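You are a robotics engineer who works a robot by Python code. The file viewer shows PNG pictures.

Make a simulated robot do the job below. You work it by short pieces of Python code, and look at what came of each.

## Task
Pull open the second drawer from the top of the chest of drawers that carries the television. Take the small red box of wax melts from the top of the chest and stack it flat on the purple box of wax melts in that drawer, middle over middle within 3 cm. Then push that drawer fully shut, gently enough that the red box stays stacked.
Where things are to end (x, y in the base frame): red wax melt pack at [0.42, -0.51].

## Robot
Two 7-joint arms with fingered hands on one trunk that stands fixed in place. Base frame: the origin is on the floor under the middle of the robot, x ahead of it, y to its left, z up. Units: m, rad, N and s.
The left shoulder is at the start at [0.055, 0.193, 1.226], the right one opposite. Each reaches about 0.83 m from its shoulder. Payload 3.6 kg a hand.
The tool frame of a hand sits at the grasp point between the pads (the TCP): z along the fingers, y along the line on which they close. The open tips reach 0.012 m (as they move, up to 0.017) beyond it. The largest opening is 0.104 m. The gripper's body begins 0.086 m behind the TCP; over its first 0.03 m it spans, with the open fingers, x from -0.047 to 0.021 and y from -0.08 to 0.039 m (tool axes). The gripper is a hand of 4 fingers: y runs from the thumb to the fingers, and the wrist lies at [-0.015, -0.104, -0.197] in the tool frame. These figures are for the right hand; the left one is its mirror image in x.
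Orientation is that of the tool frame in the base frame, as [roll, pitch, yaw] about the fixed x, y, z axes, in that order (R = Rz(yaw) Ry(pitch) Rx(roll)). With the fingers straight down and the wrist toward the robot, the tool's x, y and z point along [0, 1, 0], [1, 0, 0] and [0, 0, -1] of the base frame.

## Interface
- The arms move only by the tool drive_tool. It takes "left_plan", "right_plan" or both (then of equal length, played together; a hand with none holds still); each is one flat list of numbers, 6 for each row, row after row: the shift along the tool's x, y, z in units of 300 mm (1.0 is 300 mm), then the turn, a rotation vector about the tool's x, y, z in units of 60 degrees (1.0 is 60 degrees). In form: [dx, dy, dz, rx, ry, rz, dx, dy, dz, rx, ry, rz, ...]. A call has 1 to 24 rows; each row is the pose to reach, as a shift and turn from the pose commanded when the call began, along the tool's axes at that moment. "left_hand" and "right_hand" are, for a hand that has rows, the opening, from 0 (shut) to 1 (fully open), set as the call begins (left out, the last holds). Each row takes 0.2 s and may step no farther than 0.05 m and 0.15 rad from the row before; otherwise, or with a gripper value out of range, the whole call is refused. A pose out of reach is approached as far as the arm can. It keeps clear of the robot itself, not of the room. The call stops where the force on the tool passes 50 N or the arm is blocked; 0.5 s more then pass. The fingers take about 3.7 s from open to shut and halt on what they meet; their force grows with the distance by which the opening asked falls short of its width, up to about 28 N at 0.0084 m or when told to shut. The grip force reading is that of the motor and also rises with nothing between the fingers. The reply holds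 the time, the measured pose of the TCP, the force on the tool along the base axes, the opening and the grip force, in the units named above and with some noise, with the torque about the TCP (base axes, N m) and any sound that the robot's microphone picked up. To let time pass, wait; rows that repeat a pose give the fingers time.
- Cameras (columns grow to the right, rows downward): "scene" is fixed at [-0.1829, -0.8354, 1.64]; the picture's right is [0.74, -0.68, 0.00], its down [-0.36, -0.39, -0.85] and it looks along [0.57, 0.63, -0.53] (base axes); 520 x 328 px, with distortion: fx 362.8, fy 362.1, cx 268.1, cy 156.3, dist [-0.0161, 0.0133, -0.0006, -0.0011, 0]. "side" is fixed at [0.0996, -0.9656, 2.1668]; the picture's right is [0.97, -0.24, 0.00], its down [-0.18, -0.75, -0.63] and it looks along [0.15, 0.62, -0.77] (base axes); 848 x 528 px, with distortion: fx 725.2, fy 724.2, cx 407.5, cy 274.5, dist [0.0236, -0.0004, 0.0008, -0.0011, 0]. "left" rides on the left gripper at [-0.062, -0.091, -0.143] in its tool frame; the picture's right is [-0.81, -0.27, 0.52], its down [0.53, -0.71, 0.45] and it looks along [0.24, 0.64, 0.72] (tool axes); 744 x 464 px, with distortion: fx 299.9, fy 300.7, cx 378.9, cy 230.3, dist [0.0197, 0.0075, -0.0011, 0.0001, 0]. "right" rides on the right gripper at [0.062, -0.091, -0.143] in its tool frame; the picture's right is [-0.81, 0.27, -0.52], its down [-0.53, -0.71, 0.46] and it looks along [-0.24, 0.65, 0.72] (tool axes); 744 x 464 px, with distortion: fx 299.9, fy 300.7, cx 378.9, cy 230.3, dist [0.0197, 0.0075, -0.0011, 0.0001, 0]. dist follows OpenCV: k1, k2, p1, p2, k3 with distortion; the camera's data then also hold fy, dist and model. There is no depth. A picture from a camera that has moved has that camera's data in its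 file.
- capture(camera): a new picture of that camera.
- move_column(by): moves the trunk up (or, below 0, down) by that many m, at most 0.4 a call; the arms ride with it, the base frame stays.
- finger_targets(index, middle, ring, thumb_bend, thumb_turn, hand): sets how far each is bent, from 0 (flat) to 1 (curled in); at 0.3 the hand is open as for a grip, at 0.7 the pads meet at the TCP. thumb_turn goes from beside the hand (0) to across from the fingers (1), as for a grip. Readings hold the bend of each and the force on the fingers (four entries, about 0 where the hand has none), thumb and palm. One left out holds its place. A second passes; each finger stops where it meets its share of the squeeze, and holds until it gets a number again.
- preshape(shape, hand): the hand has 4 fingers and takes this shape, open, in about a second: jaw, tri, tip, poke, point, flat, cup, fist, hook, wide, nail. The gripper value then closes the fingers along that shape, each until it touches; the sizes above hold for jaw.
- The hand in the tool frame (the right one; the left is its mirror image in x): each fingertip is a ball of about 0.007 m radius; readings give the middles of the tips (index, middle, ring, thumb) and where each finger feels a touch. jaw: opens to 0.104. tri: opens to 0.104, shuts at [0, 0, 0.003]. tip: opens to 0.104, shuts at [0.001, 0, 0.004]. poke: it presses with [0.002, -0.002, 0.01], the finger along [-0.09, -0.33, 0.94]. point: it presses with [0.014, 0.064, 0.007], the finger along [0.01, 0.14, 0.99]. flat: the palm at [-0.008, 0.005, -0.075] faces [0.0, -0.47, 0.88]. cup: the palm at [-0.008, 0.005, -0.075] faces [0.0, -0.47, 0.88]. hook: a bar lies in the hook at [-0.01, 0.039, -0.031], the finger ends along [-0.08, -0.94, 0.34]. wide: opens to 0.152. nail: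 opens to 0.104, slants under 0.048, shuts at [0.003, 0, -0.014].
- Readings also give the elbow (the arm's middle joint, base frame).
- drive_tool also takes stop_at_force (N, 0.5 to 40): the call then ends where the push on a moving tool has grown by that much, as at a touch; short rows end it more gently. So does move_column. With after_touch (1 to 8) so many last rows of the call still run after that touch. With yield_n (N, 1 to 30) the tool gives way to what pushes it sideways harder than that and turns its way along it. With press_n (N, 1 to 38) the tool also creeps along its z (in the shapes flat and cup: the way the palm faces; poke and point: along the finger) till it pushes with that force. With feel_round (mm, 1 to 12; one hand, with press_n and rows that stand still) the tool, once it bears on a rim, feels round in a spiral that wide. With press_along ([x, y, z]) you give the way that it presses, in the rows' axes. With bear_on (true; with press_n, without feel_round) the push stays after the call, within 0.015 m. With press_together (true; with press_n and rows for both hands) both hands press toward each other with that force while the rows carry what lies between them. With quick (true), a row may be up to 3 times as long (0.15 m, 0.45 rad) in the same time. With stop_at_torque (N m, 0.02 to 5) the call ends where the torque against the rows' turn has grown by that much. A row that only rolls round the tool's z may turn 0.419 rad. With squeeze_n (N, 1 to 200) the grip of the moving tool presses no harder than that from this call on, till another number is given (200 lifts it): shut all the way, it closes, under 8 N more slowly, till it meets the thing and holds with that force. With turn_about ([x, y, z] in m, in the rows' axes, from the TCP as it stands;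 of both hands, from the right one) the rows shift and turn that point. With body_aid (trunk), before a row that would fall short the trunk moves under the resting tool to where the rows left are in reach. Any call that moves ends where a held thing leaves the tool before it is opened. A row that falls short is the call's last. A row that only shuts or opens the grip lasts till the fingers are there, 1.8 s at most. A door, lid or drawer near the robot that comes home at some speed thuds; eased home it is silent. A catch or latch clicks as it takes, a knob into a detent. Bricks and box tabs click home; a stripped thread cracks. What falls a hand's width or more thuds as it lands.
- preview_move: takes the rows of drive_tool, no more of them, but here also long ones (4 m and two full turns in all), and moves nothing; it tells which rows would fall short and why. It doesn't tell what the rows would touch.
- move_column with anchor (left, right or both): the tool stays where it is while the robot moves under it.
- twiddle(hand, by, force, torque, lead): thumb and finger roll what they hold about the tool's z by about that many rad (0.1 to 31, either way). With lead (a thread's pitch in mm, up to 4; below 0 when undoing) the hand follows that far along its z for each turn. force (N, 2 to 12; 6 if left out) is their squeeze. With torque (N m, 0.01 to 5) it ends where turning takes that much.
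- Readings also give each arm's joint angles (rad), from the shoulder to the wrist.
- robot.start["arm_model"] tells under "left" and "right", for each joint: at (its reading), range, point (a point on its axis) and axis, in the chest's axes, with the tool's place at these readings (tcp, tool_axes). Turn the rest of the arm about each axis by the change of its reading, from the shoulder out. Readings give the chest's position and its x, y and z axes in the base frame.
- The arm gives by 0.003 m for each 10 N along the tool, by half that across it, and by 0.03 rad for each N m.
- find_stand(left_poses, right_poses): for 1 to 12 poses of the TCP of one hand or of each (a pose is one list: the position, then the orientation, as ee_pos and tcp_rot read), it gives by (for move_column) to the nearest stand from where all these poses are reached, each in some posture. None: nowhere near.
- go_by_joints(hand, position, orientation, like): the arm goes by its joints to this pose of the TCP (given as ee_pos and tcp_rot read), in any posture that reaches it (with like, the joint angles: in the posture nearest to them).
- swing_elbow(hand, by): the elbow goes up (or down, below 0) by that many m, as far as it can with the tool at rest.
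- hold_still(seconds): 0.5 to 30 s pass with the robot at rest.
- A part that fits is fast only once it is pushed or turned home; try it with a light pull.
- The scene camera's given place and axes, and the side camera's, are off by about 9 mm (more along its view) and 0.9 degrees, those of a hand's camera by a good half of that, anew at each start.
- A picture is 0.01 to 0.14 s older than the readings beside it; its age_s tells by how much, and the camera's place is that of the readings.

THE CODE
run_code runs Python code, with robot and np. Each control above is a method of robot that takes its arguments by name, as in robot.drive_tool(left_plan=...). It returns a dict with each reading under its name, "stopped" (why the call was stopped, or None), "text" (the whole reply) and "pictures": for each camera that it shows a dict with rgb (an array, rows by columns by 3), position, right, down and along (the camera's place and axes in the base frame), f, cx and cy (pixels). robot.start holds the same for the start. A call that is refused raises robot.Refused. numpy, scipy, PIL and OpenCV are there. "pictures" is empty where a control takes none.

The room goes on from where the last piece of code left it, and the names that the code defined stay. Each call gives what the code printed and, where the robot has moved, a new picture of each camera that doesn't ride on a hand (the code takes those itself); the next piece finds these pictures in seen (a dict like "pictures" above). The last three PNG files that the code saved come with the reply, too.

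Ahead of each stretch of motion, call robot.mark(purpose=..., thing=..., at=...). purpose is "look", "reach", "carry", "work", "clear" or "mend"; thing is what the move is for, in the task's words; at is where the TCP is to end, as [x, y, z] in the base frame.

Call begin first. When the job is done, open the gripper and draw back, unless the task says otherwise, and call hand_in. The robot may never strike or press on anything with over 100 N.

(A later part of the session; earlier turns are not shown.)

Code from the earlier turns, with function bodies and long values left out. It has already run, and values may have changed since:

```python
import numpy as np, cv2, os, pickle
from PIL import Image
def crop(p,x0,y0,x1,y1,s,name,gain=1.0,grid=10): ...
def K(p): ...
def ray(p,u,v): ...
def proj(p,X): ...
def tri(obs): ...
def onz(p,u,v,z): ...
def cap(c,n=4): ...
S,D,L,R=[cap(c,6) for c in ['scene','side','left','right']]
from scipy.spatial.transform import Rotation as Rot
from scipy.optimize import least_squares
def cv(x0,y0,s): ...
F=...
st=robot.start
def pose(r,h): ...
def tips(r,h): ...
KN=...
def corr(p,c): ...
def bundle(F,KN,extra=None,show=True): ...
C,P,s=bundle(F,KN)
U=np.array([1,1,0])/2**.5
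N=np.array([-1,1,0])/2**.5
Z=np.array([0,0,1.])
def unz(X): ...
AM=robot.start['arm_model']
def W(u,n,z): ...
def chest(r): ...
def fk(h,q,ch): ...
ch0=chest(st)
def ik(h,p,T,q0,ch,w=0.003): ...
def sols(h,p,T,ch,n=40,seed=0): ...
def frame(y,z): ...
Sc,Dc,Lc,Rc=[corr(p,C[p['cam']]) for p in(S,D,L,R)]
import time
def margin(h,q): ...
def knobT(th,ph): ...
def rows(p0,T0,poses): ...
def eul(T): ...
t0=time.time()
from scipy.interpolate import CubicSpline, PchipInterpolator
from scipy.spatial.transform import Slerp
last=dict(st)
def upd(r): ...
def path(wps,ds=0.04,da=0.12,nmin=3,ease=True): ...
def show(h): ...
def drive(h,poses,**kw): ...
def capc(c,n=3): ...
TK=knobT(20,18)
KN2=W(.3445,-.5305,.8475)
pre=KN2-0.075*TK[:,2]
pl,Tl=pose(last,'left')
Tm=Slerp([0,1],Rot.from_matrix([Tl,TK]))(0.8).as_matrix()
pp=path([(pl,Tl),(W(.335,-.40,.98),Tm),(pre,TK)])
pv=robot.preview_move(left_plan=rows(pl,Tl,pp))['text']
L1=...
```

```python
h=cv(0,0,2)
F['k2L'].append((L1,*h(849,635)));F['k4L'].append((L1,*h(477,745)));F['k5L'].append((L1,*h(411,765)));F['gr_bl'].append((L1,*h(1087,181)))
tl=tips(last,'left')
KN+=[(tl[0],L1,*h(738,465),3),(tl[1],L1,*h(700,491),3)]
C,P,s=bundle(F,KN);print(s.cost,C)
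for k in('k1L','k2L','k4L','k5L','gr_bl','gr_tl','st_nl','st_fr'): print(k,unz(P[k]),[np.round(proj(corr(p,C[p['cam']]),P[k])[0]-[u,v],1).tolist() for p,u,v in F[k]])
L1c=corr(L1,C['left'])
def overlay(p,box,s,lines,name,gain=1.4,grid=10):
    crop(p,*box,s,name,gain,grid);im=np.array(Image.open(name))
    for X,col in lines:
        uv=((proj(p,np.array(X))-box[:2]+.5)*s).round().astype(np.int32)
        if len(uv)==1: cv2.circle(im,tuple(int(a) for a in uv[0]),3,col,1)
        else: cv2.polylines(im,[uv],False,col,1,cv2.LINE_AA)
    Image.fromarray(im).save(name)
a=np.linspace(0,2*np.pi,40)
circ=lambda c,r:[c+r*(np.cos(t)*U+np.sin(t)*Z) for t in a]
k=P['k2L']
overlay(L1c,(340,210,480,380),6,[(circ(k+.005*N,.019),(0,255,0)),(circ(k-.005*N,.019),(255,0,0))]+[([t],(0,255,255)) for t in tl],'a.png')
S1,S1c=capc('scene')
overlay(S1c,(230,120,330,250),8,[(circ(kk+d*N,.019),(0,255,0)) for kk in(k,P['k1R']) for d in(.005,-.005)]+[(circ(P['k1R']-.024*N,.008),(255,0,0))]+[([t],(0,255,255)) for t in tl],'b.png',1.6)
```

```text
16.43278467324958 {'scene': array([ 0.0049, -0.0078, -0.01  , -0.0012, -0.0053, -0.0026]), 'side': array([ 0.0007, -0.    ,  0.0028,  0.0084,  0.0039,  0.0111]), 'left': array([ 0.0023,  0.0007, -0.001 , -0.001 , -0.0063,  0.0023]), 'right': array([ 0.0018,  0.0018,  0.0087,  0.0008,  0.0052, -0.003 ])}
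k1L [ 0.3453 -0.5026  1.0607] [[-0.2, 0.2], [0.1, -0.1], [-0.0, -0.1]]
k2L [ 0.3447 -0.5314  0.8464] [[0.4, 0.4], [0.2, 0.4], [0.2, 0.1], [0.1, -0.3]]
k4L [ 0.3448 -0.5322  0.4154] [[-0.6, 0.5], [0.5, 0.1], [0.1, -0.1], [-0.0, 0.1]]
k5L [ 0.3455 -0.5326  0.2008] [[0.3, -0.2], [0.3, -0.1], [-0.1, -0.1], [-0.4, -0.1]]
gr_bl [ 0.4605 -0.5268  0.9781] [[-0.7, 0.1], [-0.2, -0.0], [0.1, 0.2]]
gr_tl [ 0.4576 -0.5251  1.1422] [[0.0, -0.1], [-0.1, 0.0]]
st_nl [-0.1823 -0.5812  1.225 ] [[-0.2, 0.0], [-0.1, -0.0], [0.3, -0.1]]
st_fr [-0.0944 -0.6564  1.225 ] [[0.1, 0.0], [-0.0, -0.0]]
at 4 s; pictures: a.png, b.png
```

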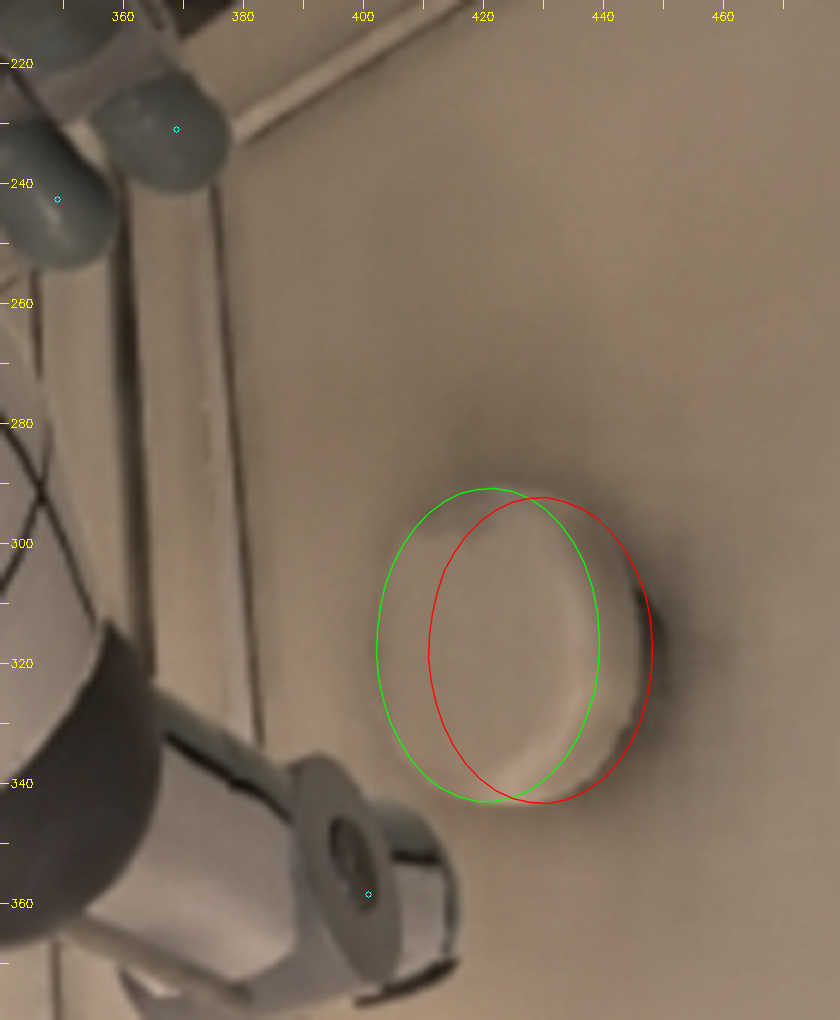

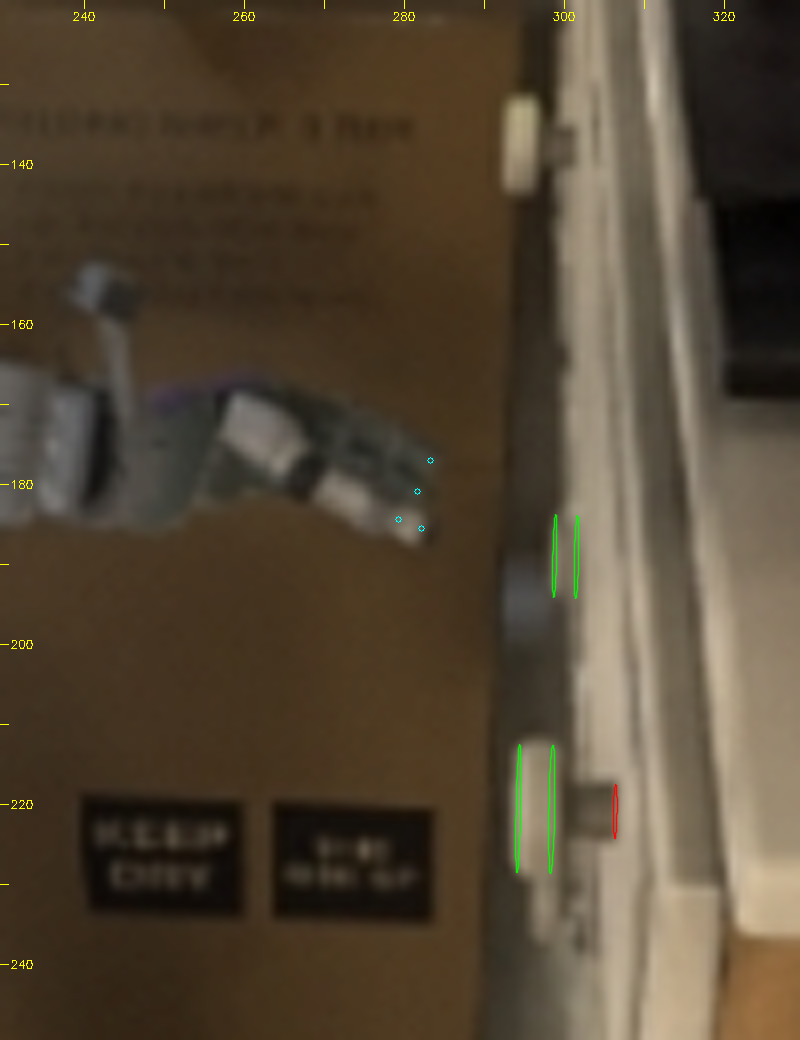

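```python
KN2=P['k2L'].copy()
G=KN2-TK@np.array([0.001,0,-0.005])
robot.mark(purpose='reach',thing='left knob of the second drawer from the top',at=[float(x) for x in G])
r=drive('left',path([pose(last,'left'),(G,TK)],ds=0.02))
if np.linalg.norm(last['left_contact_force'])<5:
    r=upd(robot.drive_tool(left_plan=[0.]*6,left_hand=0.0));show('left');print(r['text'])
L2,L2c=capc('left');crop(L2,200,100,600,464,3,'a.png',1.4,20)
```

```text
left t 5.2 stop None unz [ 0.3434 -0.532   0.8445] y [ 0.951 -0.002 -0.31 ] z [-0.107 -0.94  -0.323] F [-0.5  0.1 -1.2] gap 0.0704 grip 0.0 ff [0.0, 0.1, 0.0, 0.1, 0.0, 0.1] q [0.995, -0.017, -1.056, 1.131, -0.482, -0.775, 2.826] elb [ 0.2876 -0.0589  0.9786] chest [0.0368, 0.0004, 1.2349]
left t 7.7 stop None unz [ 0.3431 -0.5319  0.8447] y [ 0.951 -0.001 -0.308] z [-0.106 -0.94  -0.323] F [-1.6  0.1 -0.6] gap 0.0319 grip 19.4 ff [9.5, 6.9, 0.0, 0.0, 16.9, 0.0] q [0.995, -0.017, -1.056, 1.133, -0.48, -0.777, 2.824] elb [ 0.2876 -0.0589  0.9786] chest [0.0368, 0.0004, 1.2349]
t: 7.7
left_ee_pos: [0.6187, -0.1335, 0.8447]
left_tcp_rot: [-2.38, 1.108, 3.061]
left_contact_force: [-1.2, -1.1, -0.6]
left_mean force: [0.0, -0.22, -0.04]
left_wrist_torque: [0.03, -0.03, 0.02]
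left_finger_gap: 0.0319
left_grasp_force: 19.4
left_shape: jaw
left_bend: [0.55, 0.57, 0.6, 0.59, 1.0]
left_finger forces: [9.5, 6.9, 0.0, 0.0, 16.9, 0.0]
left_fingertips: [[-0.0066, 0.0277, 0.0035], [0.0109, 0.0238, 0.0041], [0.0268, 0.0208, 0.0002], [0.0, -0.0209, 0.0023]]
left_touch: [[-0.0054, 0.0229, 0.0025], [0.0082, 0.0195, 0.0041], -, [-0.0003, -0.0159, 0.0025]]
left_joint angles: [0.995, -0.017, -1.056, 1.133, -0.48, -0.777, 2.824]
left_elbow: [0.245, 0.1617, 0.9786]
right_ee_pos: [0.267, -0.3239, 1.4281]
right_tcp_rot: [3.14, -0.001, 1.573]
right_contact_force: [0.0, 0.8, -0.7]
right_mean force: [0.06, 0.17, -0.03]
right_wrist_torque: [-0.04, 0.0, 0.0]
right_finger_gap: 0.1036
right_grasp_force: 0.3
right_shape: jaw
right_bend: [0.3, 0.3, 0.3, 0.3, 0.97]
right_finger forces: [0.0, 0.0, 0.1, 0.1, 0.1, 0.2]
right_fingertips: [[0.0057, 0.0579, 0.0025], [-0.011, 0.0588, 0.0041], [-0.028, 0.059, 0.0005], [0.0002, -0.0585, 0.0022]]
right_joint angles: [0.853, 2.201, 0.541, 1.71, -0.906, 1.738, -2.71]
right_elbow: [-0.0111, -0.434, 1.4158]
left joints allow a turn about the tool's z of: [0.524, -2.269]
trunk travel left (down, up): [-0.455, 0.081]
chest position: [0.0368, 0.0004, 1.2349]
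chest axes: [[0.9237, 0.0, -0.3831], [0.0, 1.0, 0.0001], [0.3831, 0.0, 0.9237]]
at 8 s; pictures: scene, side, a.png
```

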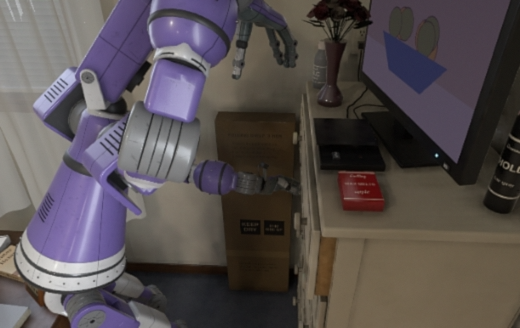

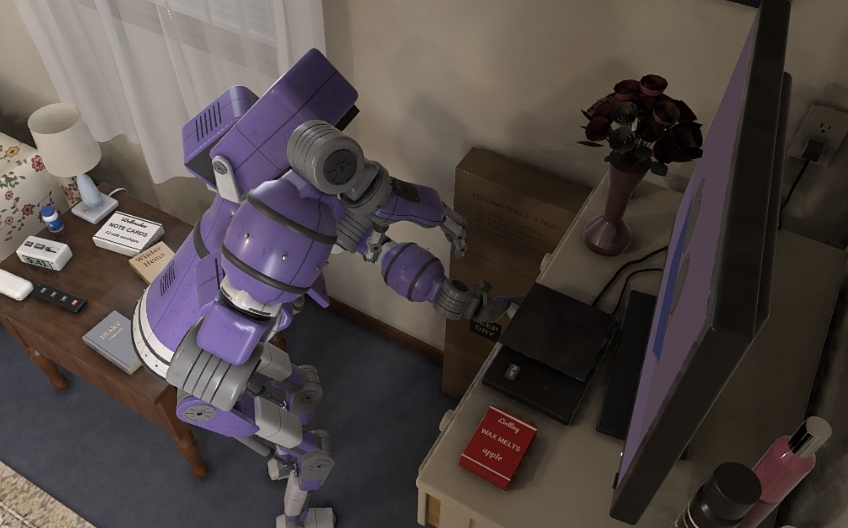

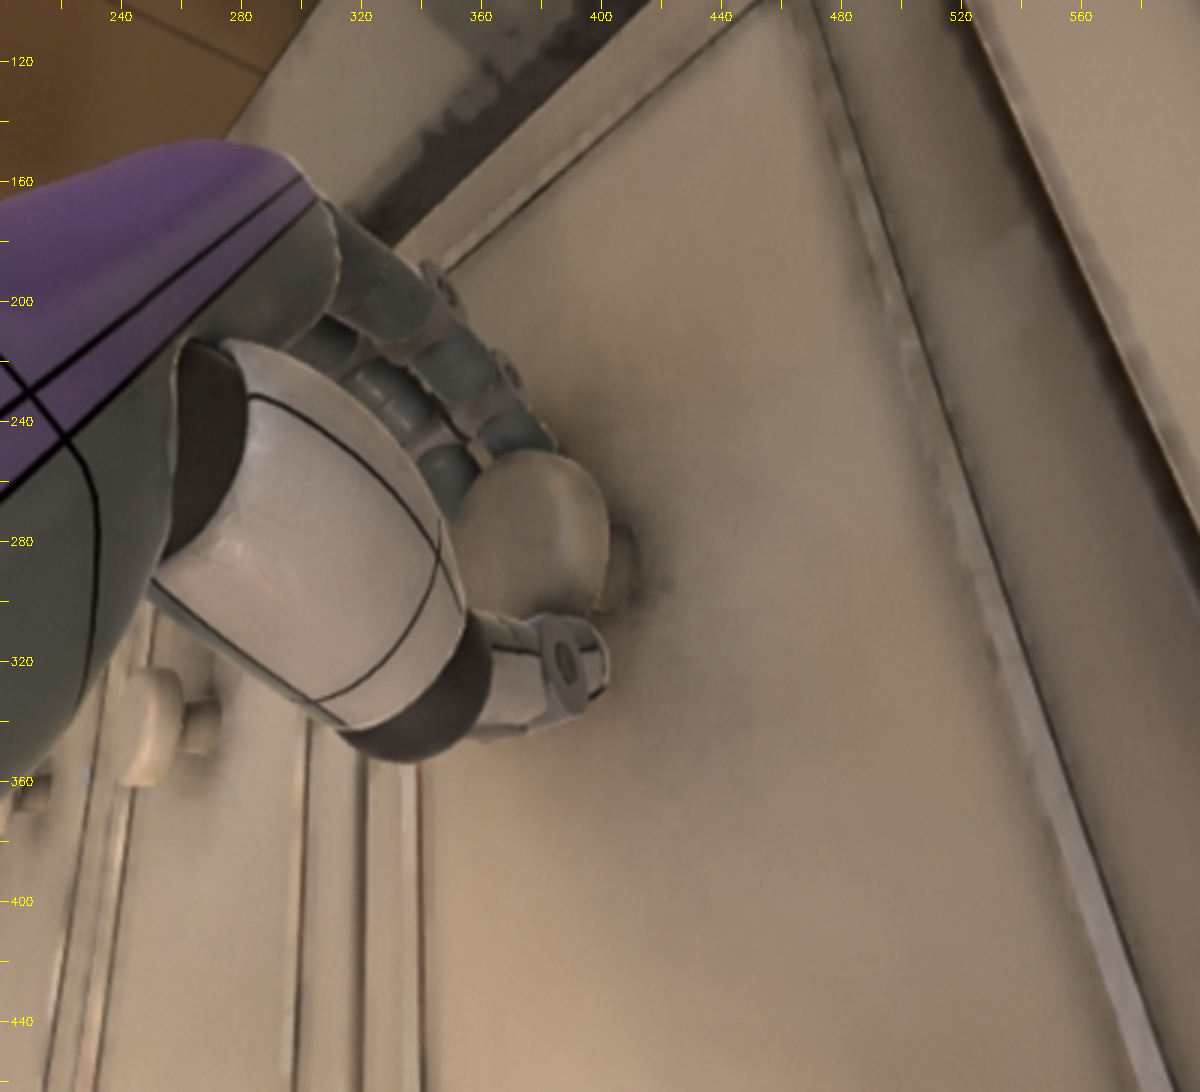

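```python
Dc=corr(D,C['side'])
print('back of top',unz(onz(Dc,846,250,1.201)),unz(onz(Dc,805,415,1.201)))
pg,Tg=pose(last,'left');PG=pg.copy();TG=Tg.copy()
robot.mark(purpose='work',thing='second drawer from the top: pull it open',at=[float(x) for x in pg+0.30*N])
pp=path([(pg,Tg),(pg+0.20*N,Tg)],ds=0.016)
print(len(pp))
r=drive('left',pp,yield_n=8);print(r['text'][:900])
L3,L3c=capc('left');crop(L3,0,0,744,464,2,'a.png',1.4,20)
R3,R3c=capc('right');crop(R3,0,0,744,464,2,'b.png',1.5,20)
```

```text
back of top [ 0.5178 -0.977   1.201 ] [ 0.143 -0.984  1.201]
13
left t 9.1 stop stopped in row 5 (left hand): the held thing left the tool; the commanded pose is now the measured one unz [ 0.3454 -0.4985  0.8444] y [ 0.951 -0.001 -0.31 ] z [-0.107 -0.94  -0.323] F [-0.9 -0.2  0.1] gap 0.0111 grip 27.6 ff [0.0, 0.0, 0.0, 0.0, 0.0, 0.0] q [0.913, 0.079, -1.035, 1.318, -0.475, -0.827, 2.775] elb [ 0.2945 -0.023   0.9648] chest [0.0375, -0.0015, 1.2343]
t: 9.1
left_ee_pos: [0.5967, -0.1083, 0.8444]
left_tcp_rot: [-2.377, 1.106, 3.064]
left_contact_force: [-0.5, -0.8, 0.1]
left_wrist_torque: [-0.01, -0.02, 0.01]
left_finger_gap: 0.0111
left_grasp_force: 27.6
left_shape: jaw
left_bend: [0.68, 0.72, 0.67, 0.73, 1.0]
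left_finger forces: [0.0, 0.0, 0.0, 0.0, 0.0, 0.0]
left_fingertips: [[-0.0058, 0.013, 0.0018], [0.0103, 0.0044, 0.0002], [0.027, 0.0115, -0.0002], [-0.0018, 0.008, -0.0053]]
left_joint angles: [0.913, 0.079, -1.035, 1.318, -0.475, -0.827, 2.775]
left_elbow: [0.2245, 0.192, 0.9648]
right_ee_pos: [0.2681, -0.3246, 1.4275]
right_tcp_rot: [3.141, -0.001, 1.573]
right_contact_force: [-0.2, 0.4, -0.4]
right_wrist_torque: [-0.01, 0.05, -0.02]
right_finger_gap: 0.1036
right_grasp_force: 0.2
right_shape: jaw
right_bend: [0.3, 0.3, 0.3, 0.3, 0.97]
right_finger forces: [0.0, 0.1, 0.1, 0.0, 0.1, 0.1]
right_fingertips: [[0.0057, 0.0579, 0.0
at 9 s; pictures: scene, side, a.png, b.png
```

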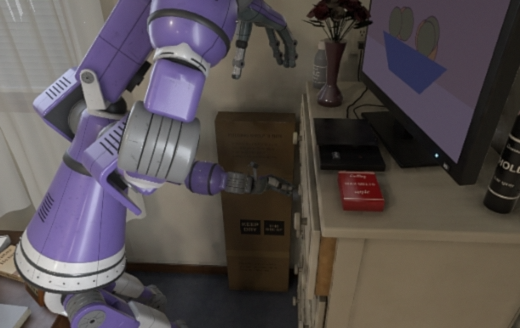

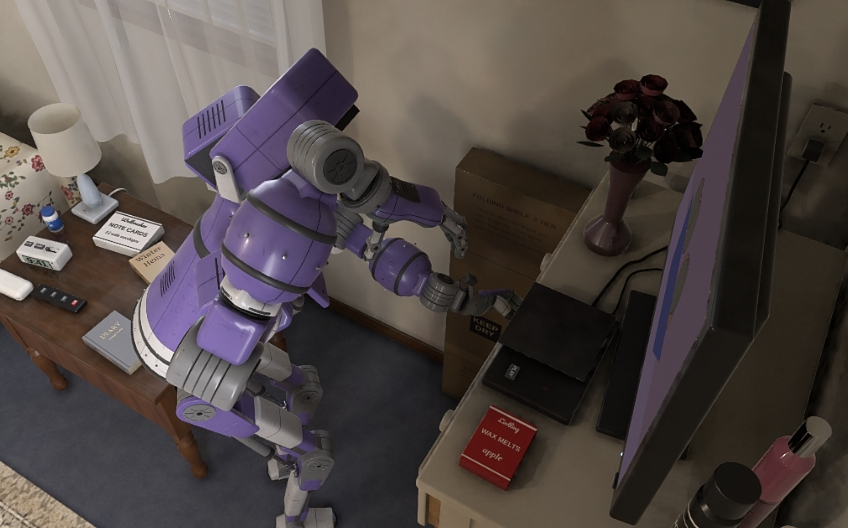

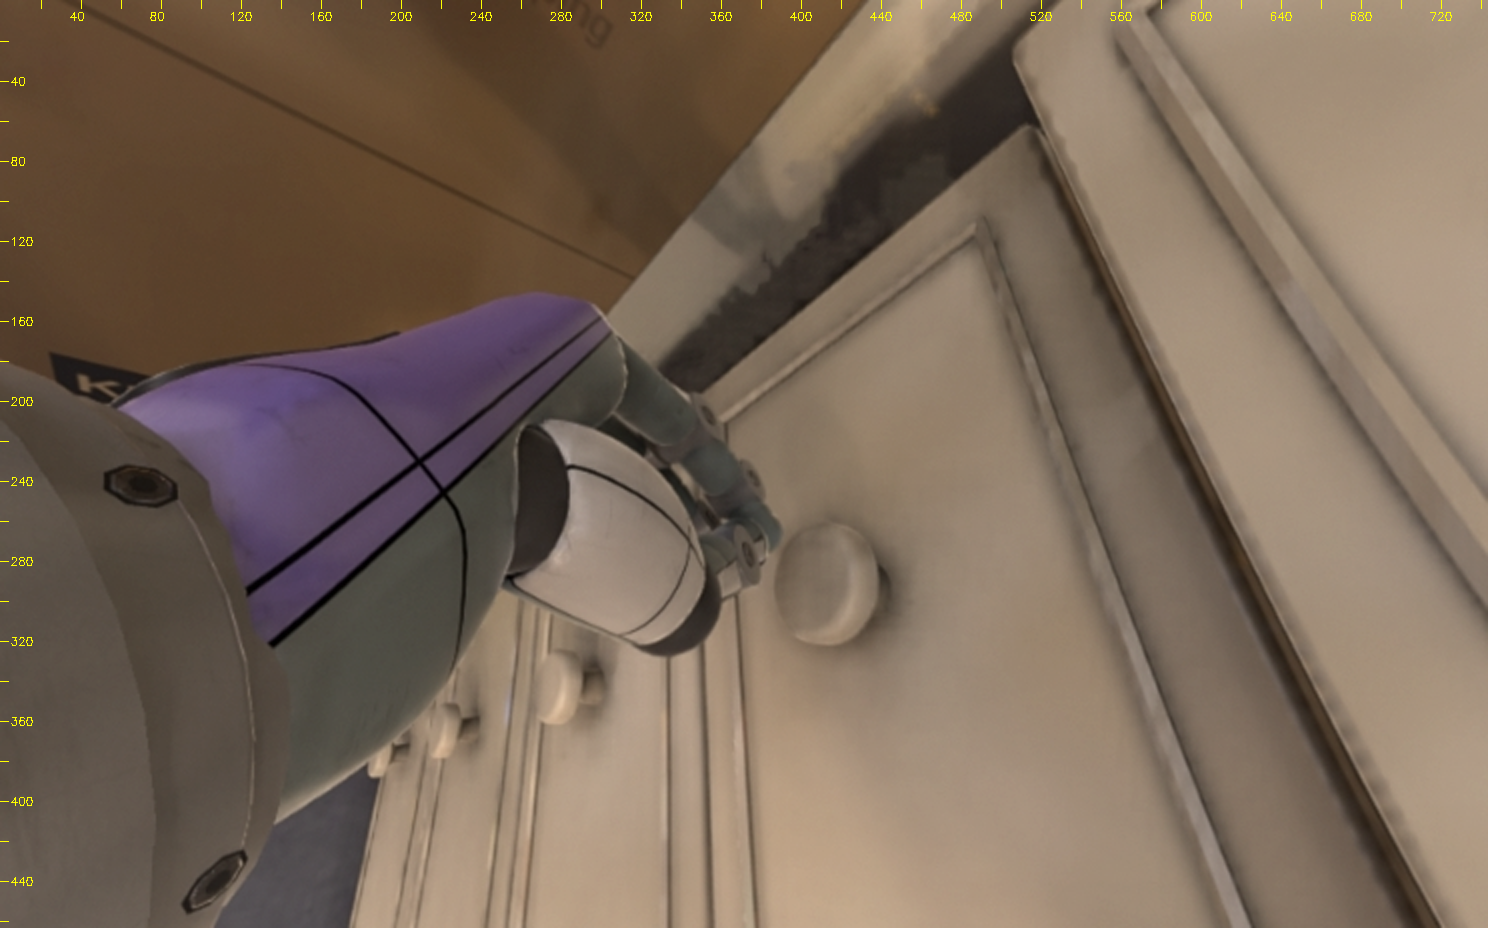

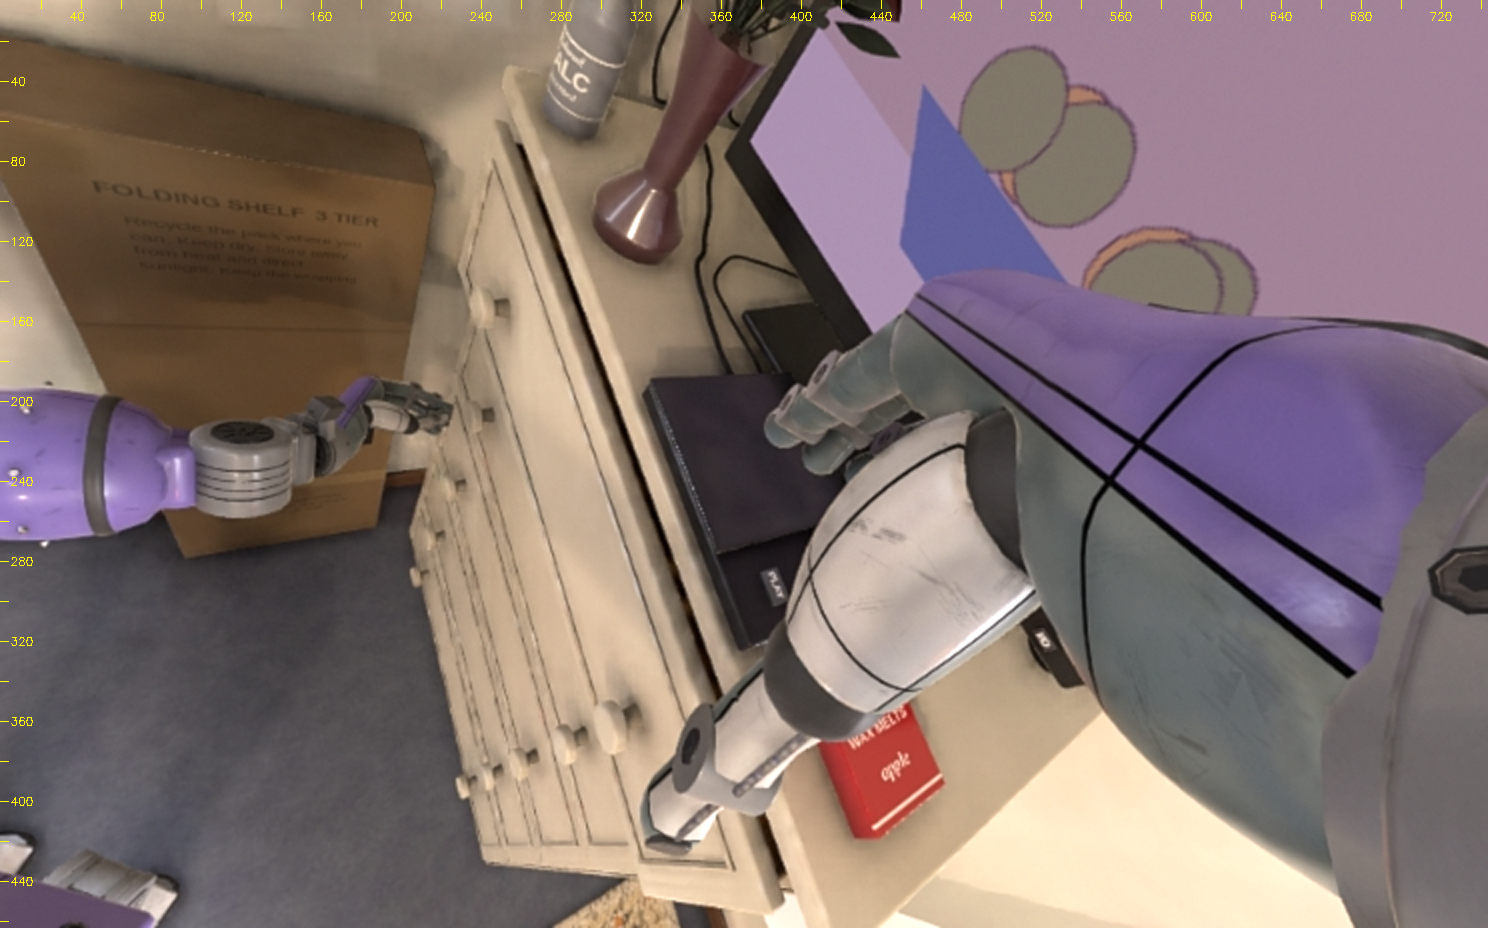

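```python
o,d=ray(L3c,*h(827,584))
ns=np.linspace(-.01,.02,61);e=[np.linalg.norm(proj(L3c,KN2+x*N)[0]-h(827,584)) for x in ns];dn=ns[np.argmin(e)];print('knob moved',dn,min(e))
cmd={'left':pose(last,'left'),'right':pose(st,'right')}
def drive(hd,poses,**kw):
    p0,T0=cmd[hd]
    r=upd(robot.drive_tool(**{hd+'_plan':rows(p0,T0,poses)},**kw));show(hd)
    cmd[hd]=pose(last,hd) if (r['stopped'] or 'yield_n' in kw or 'press_n' in kw) else poses[-1]
    return r
TK=knobT(15,25);K2=KN2+dn*N
G=K2-TK@np.array([0.001,0,-0.016])
print(robot.preview_move(left_plan=rows(*cmd['left'],[(G,TK),(G+.31*N,TK)]))['text'])
robot.mark(purpose='mend',thing='left knob of the second drawer: deeper grip after it slipped',at=[float(x) for x in G])
r=upd(robot.preshape(shape='tri',hand='left'));show('left');print(last['left_fingertips'],last['left_bend'])
```

```text
knob moved 0.0009999999999999992 0.1667284749155084
every row is in reach
left fingertips at the last pose, as now bent (base frame): [[0.424, 0.082, 0.844], [0.409, 0.076, 0.832], [0.401, 0.078, 0.818], [0.409, 0.076, 0.846]]
left t 10.3 stop None unz [ 0.3456 -0.4987  0.8444] y [ 0.951 -0.001 -0.31 ] z [-0.107 -0.94  -0.323] F [-0.4 -0.6  0.6] gap 0.0957 grip 0.1 ff [0.0, 0.0, 0.1, 0.1, 0.0, 0.1] q [0.913, 0.08, -1.035, 1.318, -0.475, -0.826, 2.775] elb [ 0.292  -0.0203  0.9657] chest [0.0376, -0.0002, 1.2348]
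[[-0.0078, 0.0536, 0.0038], [0.0089, 0.0571, 0.0039], [0.024, -0.0085, -0.0532], [-0.0006, -0.0568, 0.0019]] [0.33, 0.31, 0.94, 0.35, 0.98]
at 10 s; pictures: scene, side
```

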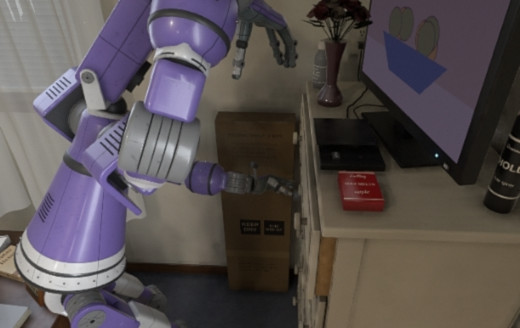

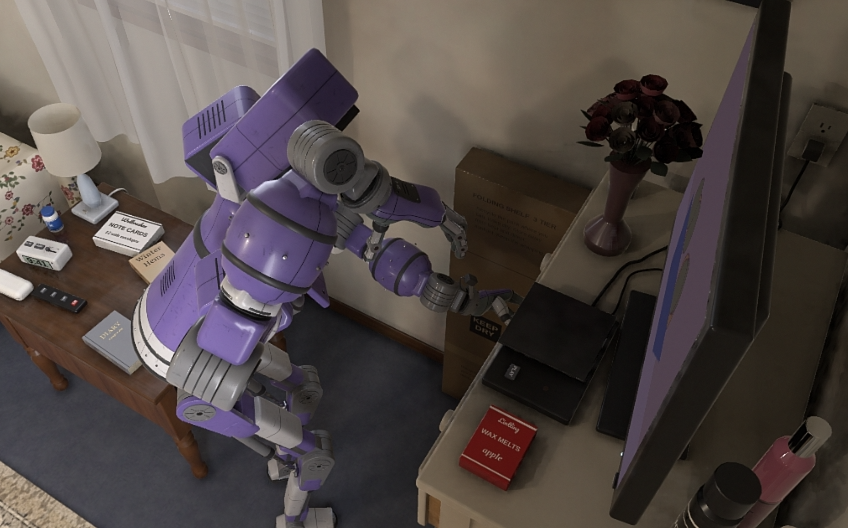

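```python
G=K2-TK@np.array([0.001,0,-0.014])
pp=path([cmd['left'],(G-0.018*TK[:,2],TK),(G,TK)],ds=0.008,da=0.05,ease=False)
r=drive('left',pp,left_hand=0.55,stop_at_force=3.5)
print(last['left_fingertips'],last.get('left_touch'),[unz(t) for t in tips(last,'left')],unz(G))
L2,L2c=capc('left');crop(L2,300,180,480,380,5,'a.png',1.5,10)
```

```text
left t 14.9 stop stopped in row 6 (left hand): the force on the tool changed by as much as was asked; the commanded pose now lies on the row's line, as far along as the tool got unz [ 0.3438 -0.5404  0.8472] y [ 0.907  0.007 -0.421] z [-0.105 -0.964 -0.243] F [ 0.6  0.2 -0.2] gap 0.0576 grip 0.0 ff [0.6, 0.0, 0.0, 0.1, 0.0, 0.0] q [0.984, -0.051, -1.002, 1.087, -0.489, -0.716, 2.92] elb [ 0.2775 -0.0608  0.9755] chest [0.0374, -0.0, 1.2346]
[[-0.009, 0.037, 0.0044], [0.0095, 0.037, 0.0038], [0.0247, -0.0071, -0.0559], [-0.0001, -0.0361, 0.0027]] [[-0.013, 0.0382, 0.0121], None, None, None] [array([ 0.3806, -0.5467,  0.8384]), array([ 0.3731, -0.5413,  0.8224]), array([ 0.3332, -0.48  ,  0.8422]), array([ 0.3108, -0.5433,  0.8618])] [ 0.3436 -0.5442  0.844 ]
at 15 s; pictures: scene, side, a.png
```

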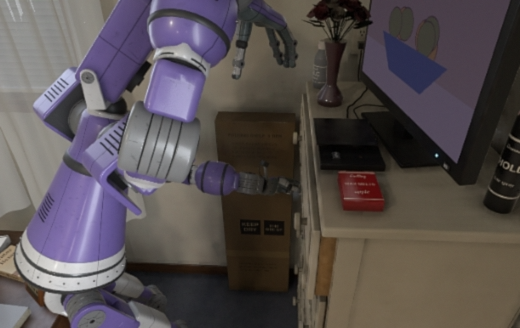

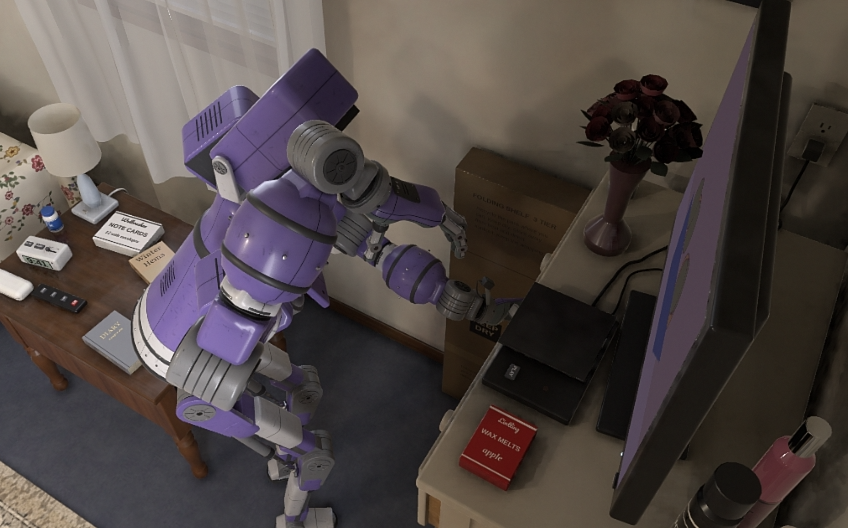

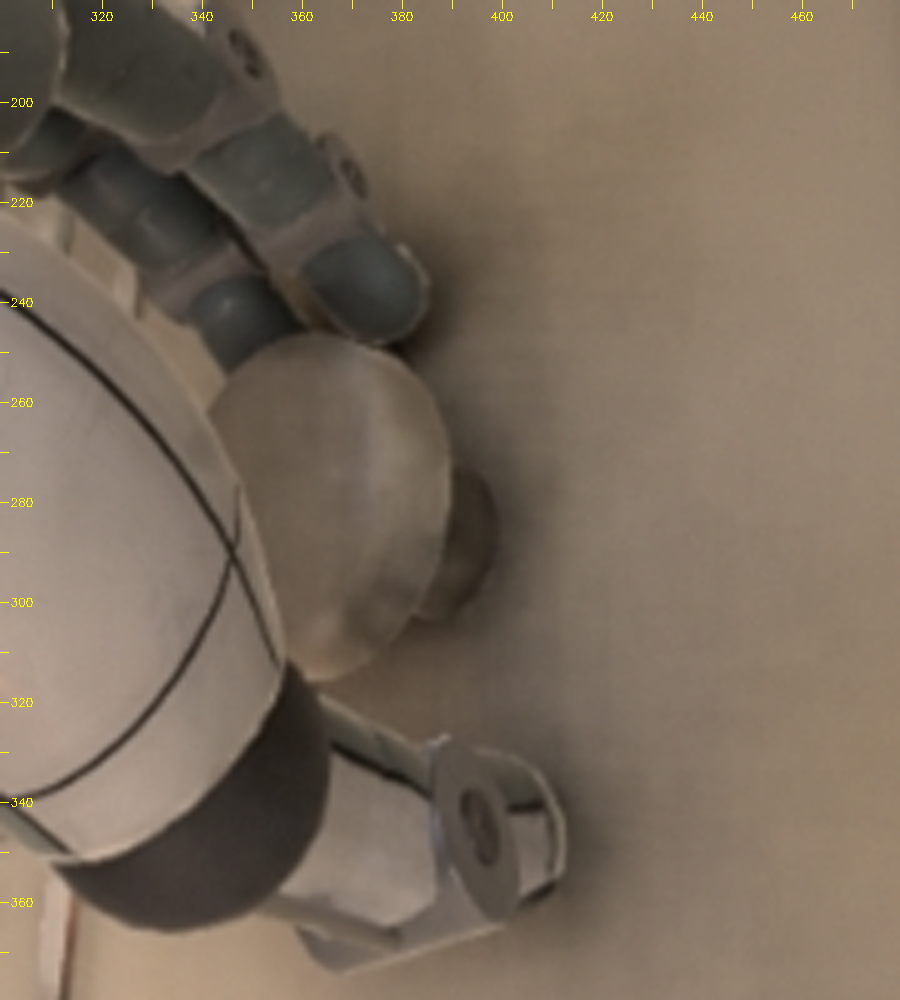

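```python
r=upd(robot.drive_tool(left_plan=[0.]*6,left_hand=0.0));show('left');print(last['left_fingertips'],last.get('left_touch'),last['left_bend'])
L2,L2c=capc('left');crop(L2,300,180,480,380,5,'a.png',1.5,10)
```

```text
left t 17.2 stop None unz [ 0.3449 -0.5424  0.8483] y [ 0.907  0.005 -0.421] z [-0.104 -0.966 -0.236] F [ 1.9 -2.6 -0.4] gap 0.0209 grip 27.6 ff [34.1, 11.3, 0.0, 0.0, 25.9, 0.0] q [0.983, -0.054, -1.0, 1.08, -0.501, -0.71, 2.932] elb [ 0.2753 -0.0604  0.9767] chest [0.038, -0.0002, 1.2346]
[[-0.0081, 0.0139, 0.0028], [0.0103, 0.0204, 0.0029], [0.0249, -0.0061, -0.0619], [-0.002, -0.0156, 0.0012]] [[-0.0097, 0.0154, 0.0034], [0.0096, 0.0197, -0.0033], None, [0.0002, -0.0165, -0.0061]] [0.66, 0.61, 0.99, 0.62, 1.0]
at 17 s; pictures: scene, side, a.png
```

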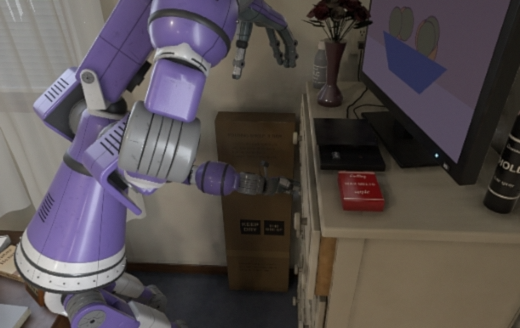

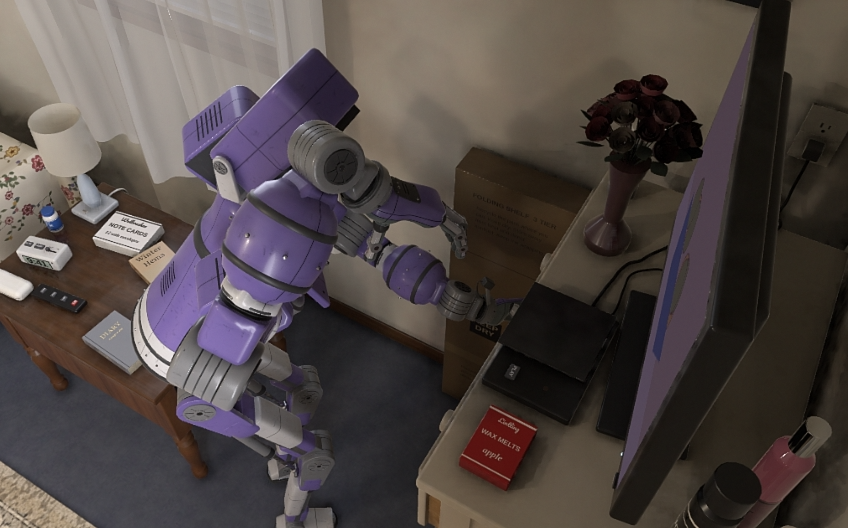

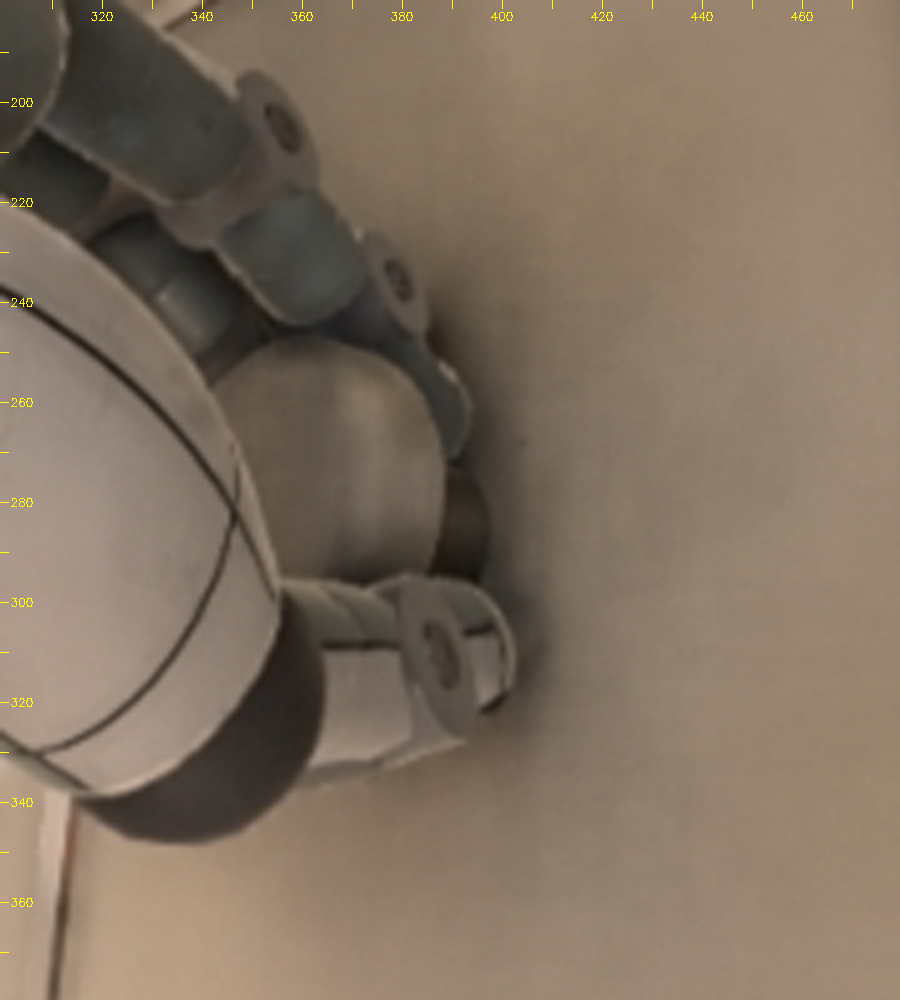

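```python
PG,TG=pose(last,'left')
robot.mark(purpose='work',thing='second drawer from the top: pull it open',at=[float(x) for x in PG+0.30*N])
p0,T0=cmd['left']
pp=[(p0+x*N,T0) for x in np.cumsum([.002,.003,.004]+[.005]*6)]
r=drive('left',pp,stop_at_force=36);print(last['left_fingertips'],last.get('left_touch'),last['left_bend'],[l for l in r['text'].split('\n') if 'sound' in l or 'heard' in l])
L2,L2c=capc('left');crop(L2,0,0,744,464,2,'a.png',1.4,20)
```

```text
left t 19.5 stop None unz [ 0.3445 -0.5036  0.8475] y [ 0.907  0.004 -0.421] z [-0.105 -0.966 -0.234] F [ 2.8 -9.  -0.5] gap 0.0204 grip 28.2 ff [35.9, 14.1, 0.1, 0.0, 27.5, 0.1] q [0.86, 0.038, -0.935, 1.299, -0.492, -0.75, 2.829] elb [ 0.2775 -0.0199  0.9551] chest [0.0379, -0.0006, 1.2341]
[[-0.0081, 0.0139, 0.0028], [0.0092, 0.0192, 0.0032], [0.0259, -0.004, -0.0654], [-0.0007, -0.0156, 0.0021]] [[-0.0087, 0.0154, 0.0021], [0.0092, 0.0201, -0.0028], None, [0.0001, -0.0156, -0.0072]] [0.66, 0.61, 1.0, 0.62, 1.0] []
at 20 s; pictures: scene, side, a.png
```

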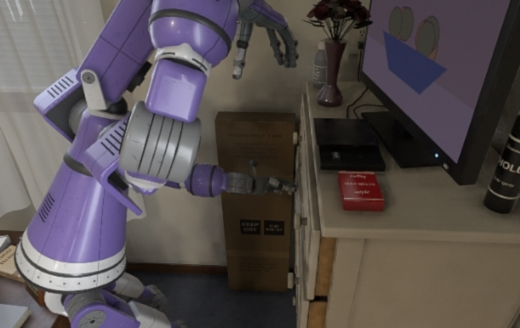

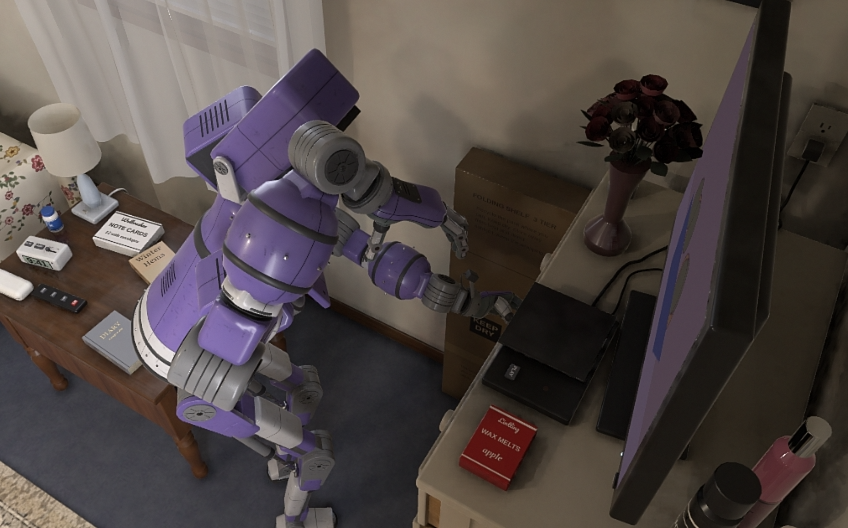

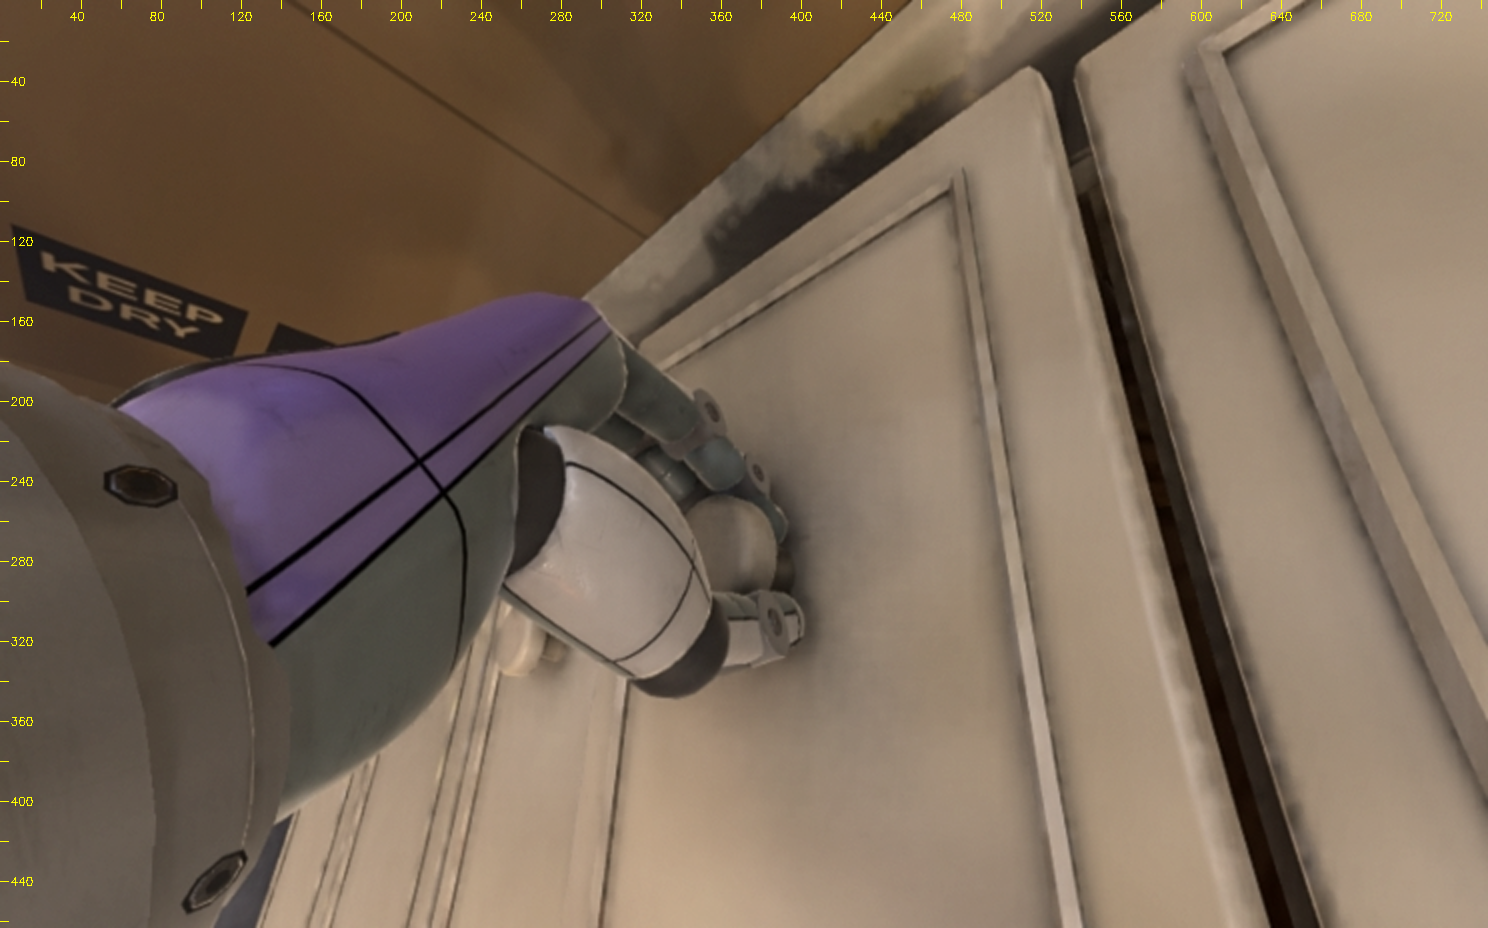

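```python
p0,T0=cmd['left'];PC0=p0-0.039*N
pp=path([(p0,T0),(PC0+0.23*N,T0)],ds=0.012);print(len(pp))
r=drive('left',pp)
if not r['stopped'] and np.linalg.norm(last['left_contact_force'])<22:
    r=drive('left',[(PC0+x*N,T0) for x in np.linspace(.235,.27,8)],stop_at_force=15)
print(last['left_fingertips'])
R3,R3c=capc('right');crop(R3,0,0,744,464,2,'a.png',1.5,20)
D3,D3c=capc('side');crop(D3,280,280,560,528,5,'b.png',1.8,10)
S3,S3c=capc('scene');crop(S3,140,130,340,328,6,'c.png',1.8,10)
```

```text
16
left t 23.1 stop None unz [ 0.3447 -0.3152  0.8464] y [ 0.904  0.004 -0.427] z [-0.104 -0.968 -0.229] F [  2.5 -10.7   3.7] gap 0.019 grip 27.9 ff [41.1, 16.8, 0.0, 0.0, 32.6, 0.0] q [0.307, 0.375, -0.661, 1.96, -0.464, -0.716, 2.597] elb [0.2403 0.1667 0.9306] chest [0.0376, -0.0006, 1.2341]
left t 25.1 stop None unz [ 0.3447 -0.2763  0.8482] y [ 0.904  0.006 -0.427] z [-0.1   -0.969 -0.225] F [ 2.6 -9.1  4.9] gap 0.0197 grip 27.5 ff [39.0, 18.3, 0.0, 0.0, 31.1, 0.1] q [0.169, 0.422, -0.571, 2.049, -0.45, -0.656, 2.559] elb [0.2281 0.2051 0.9393] chest [0.0375, -0.0007, 1.2342]
[[-0.0088, 0.013, 0.0032], [0.0084, 0.0199, 0.0028], [0.0259, -0.004, -0.0654], [-0.0007, -0.0173, 0.0028]]
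at 25 s; pictures: scene, side, a.png, b.png, c.png
```

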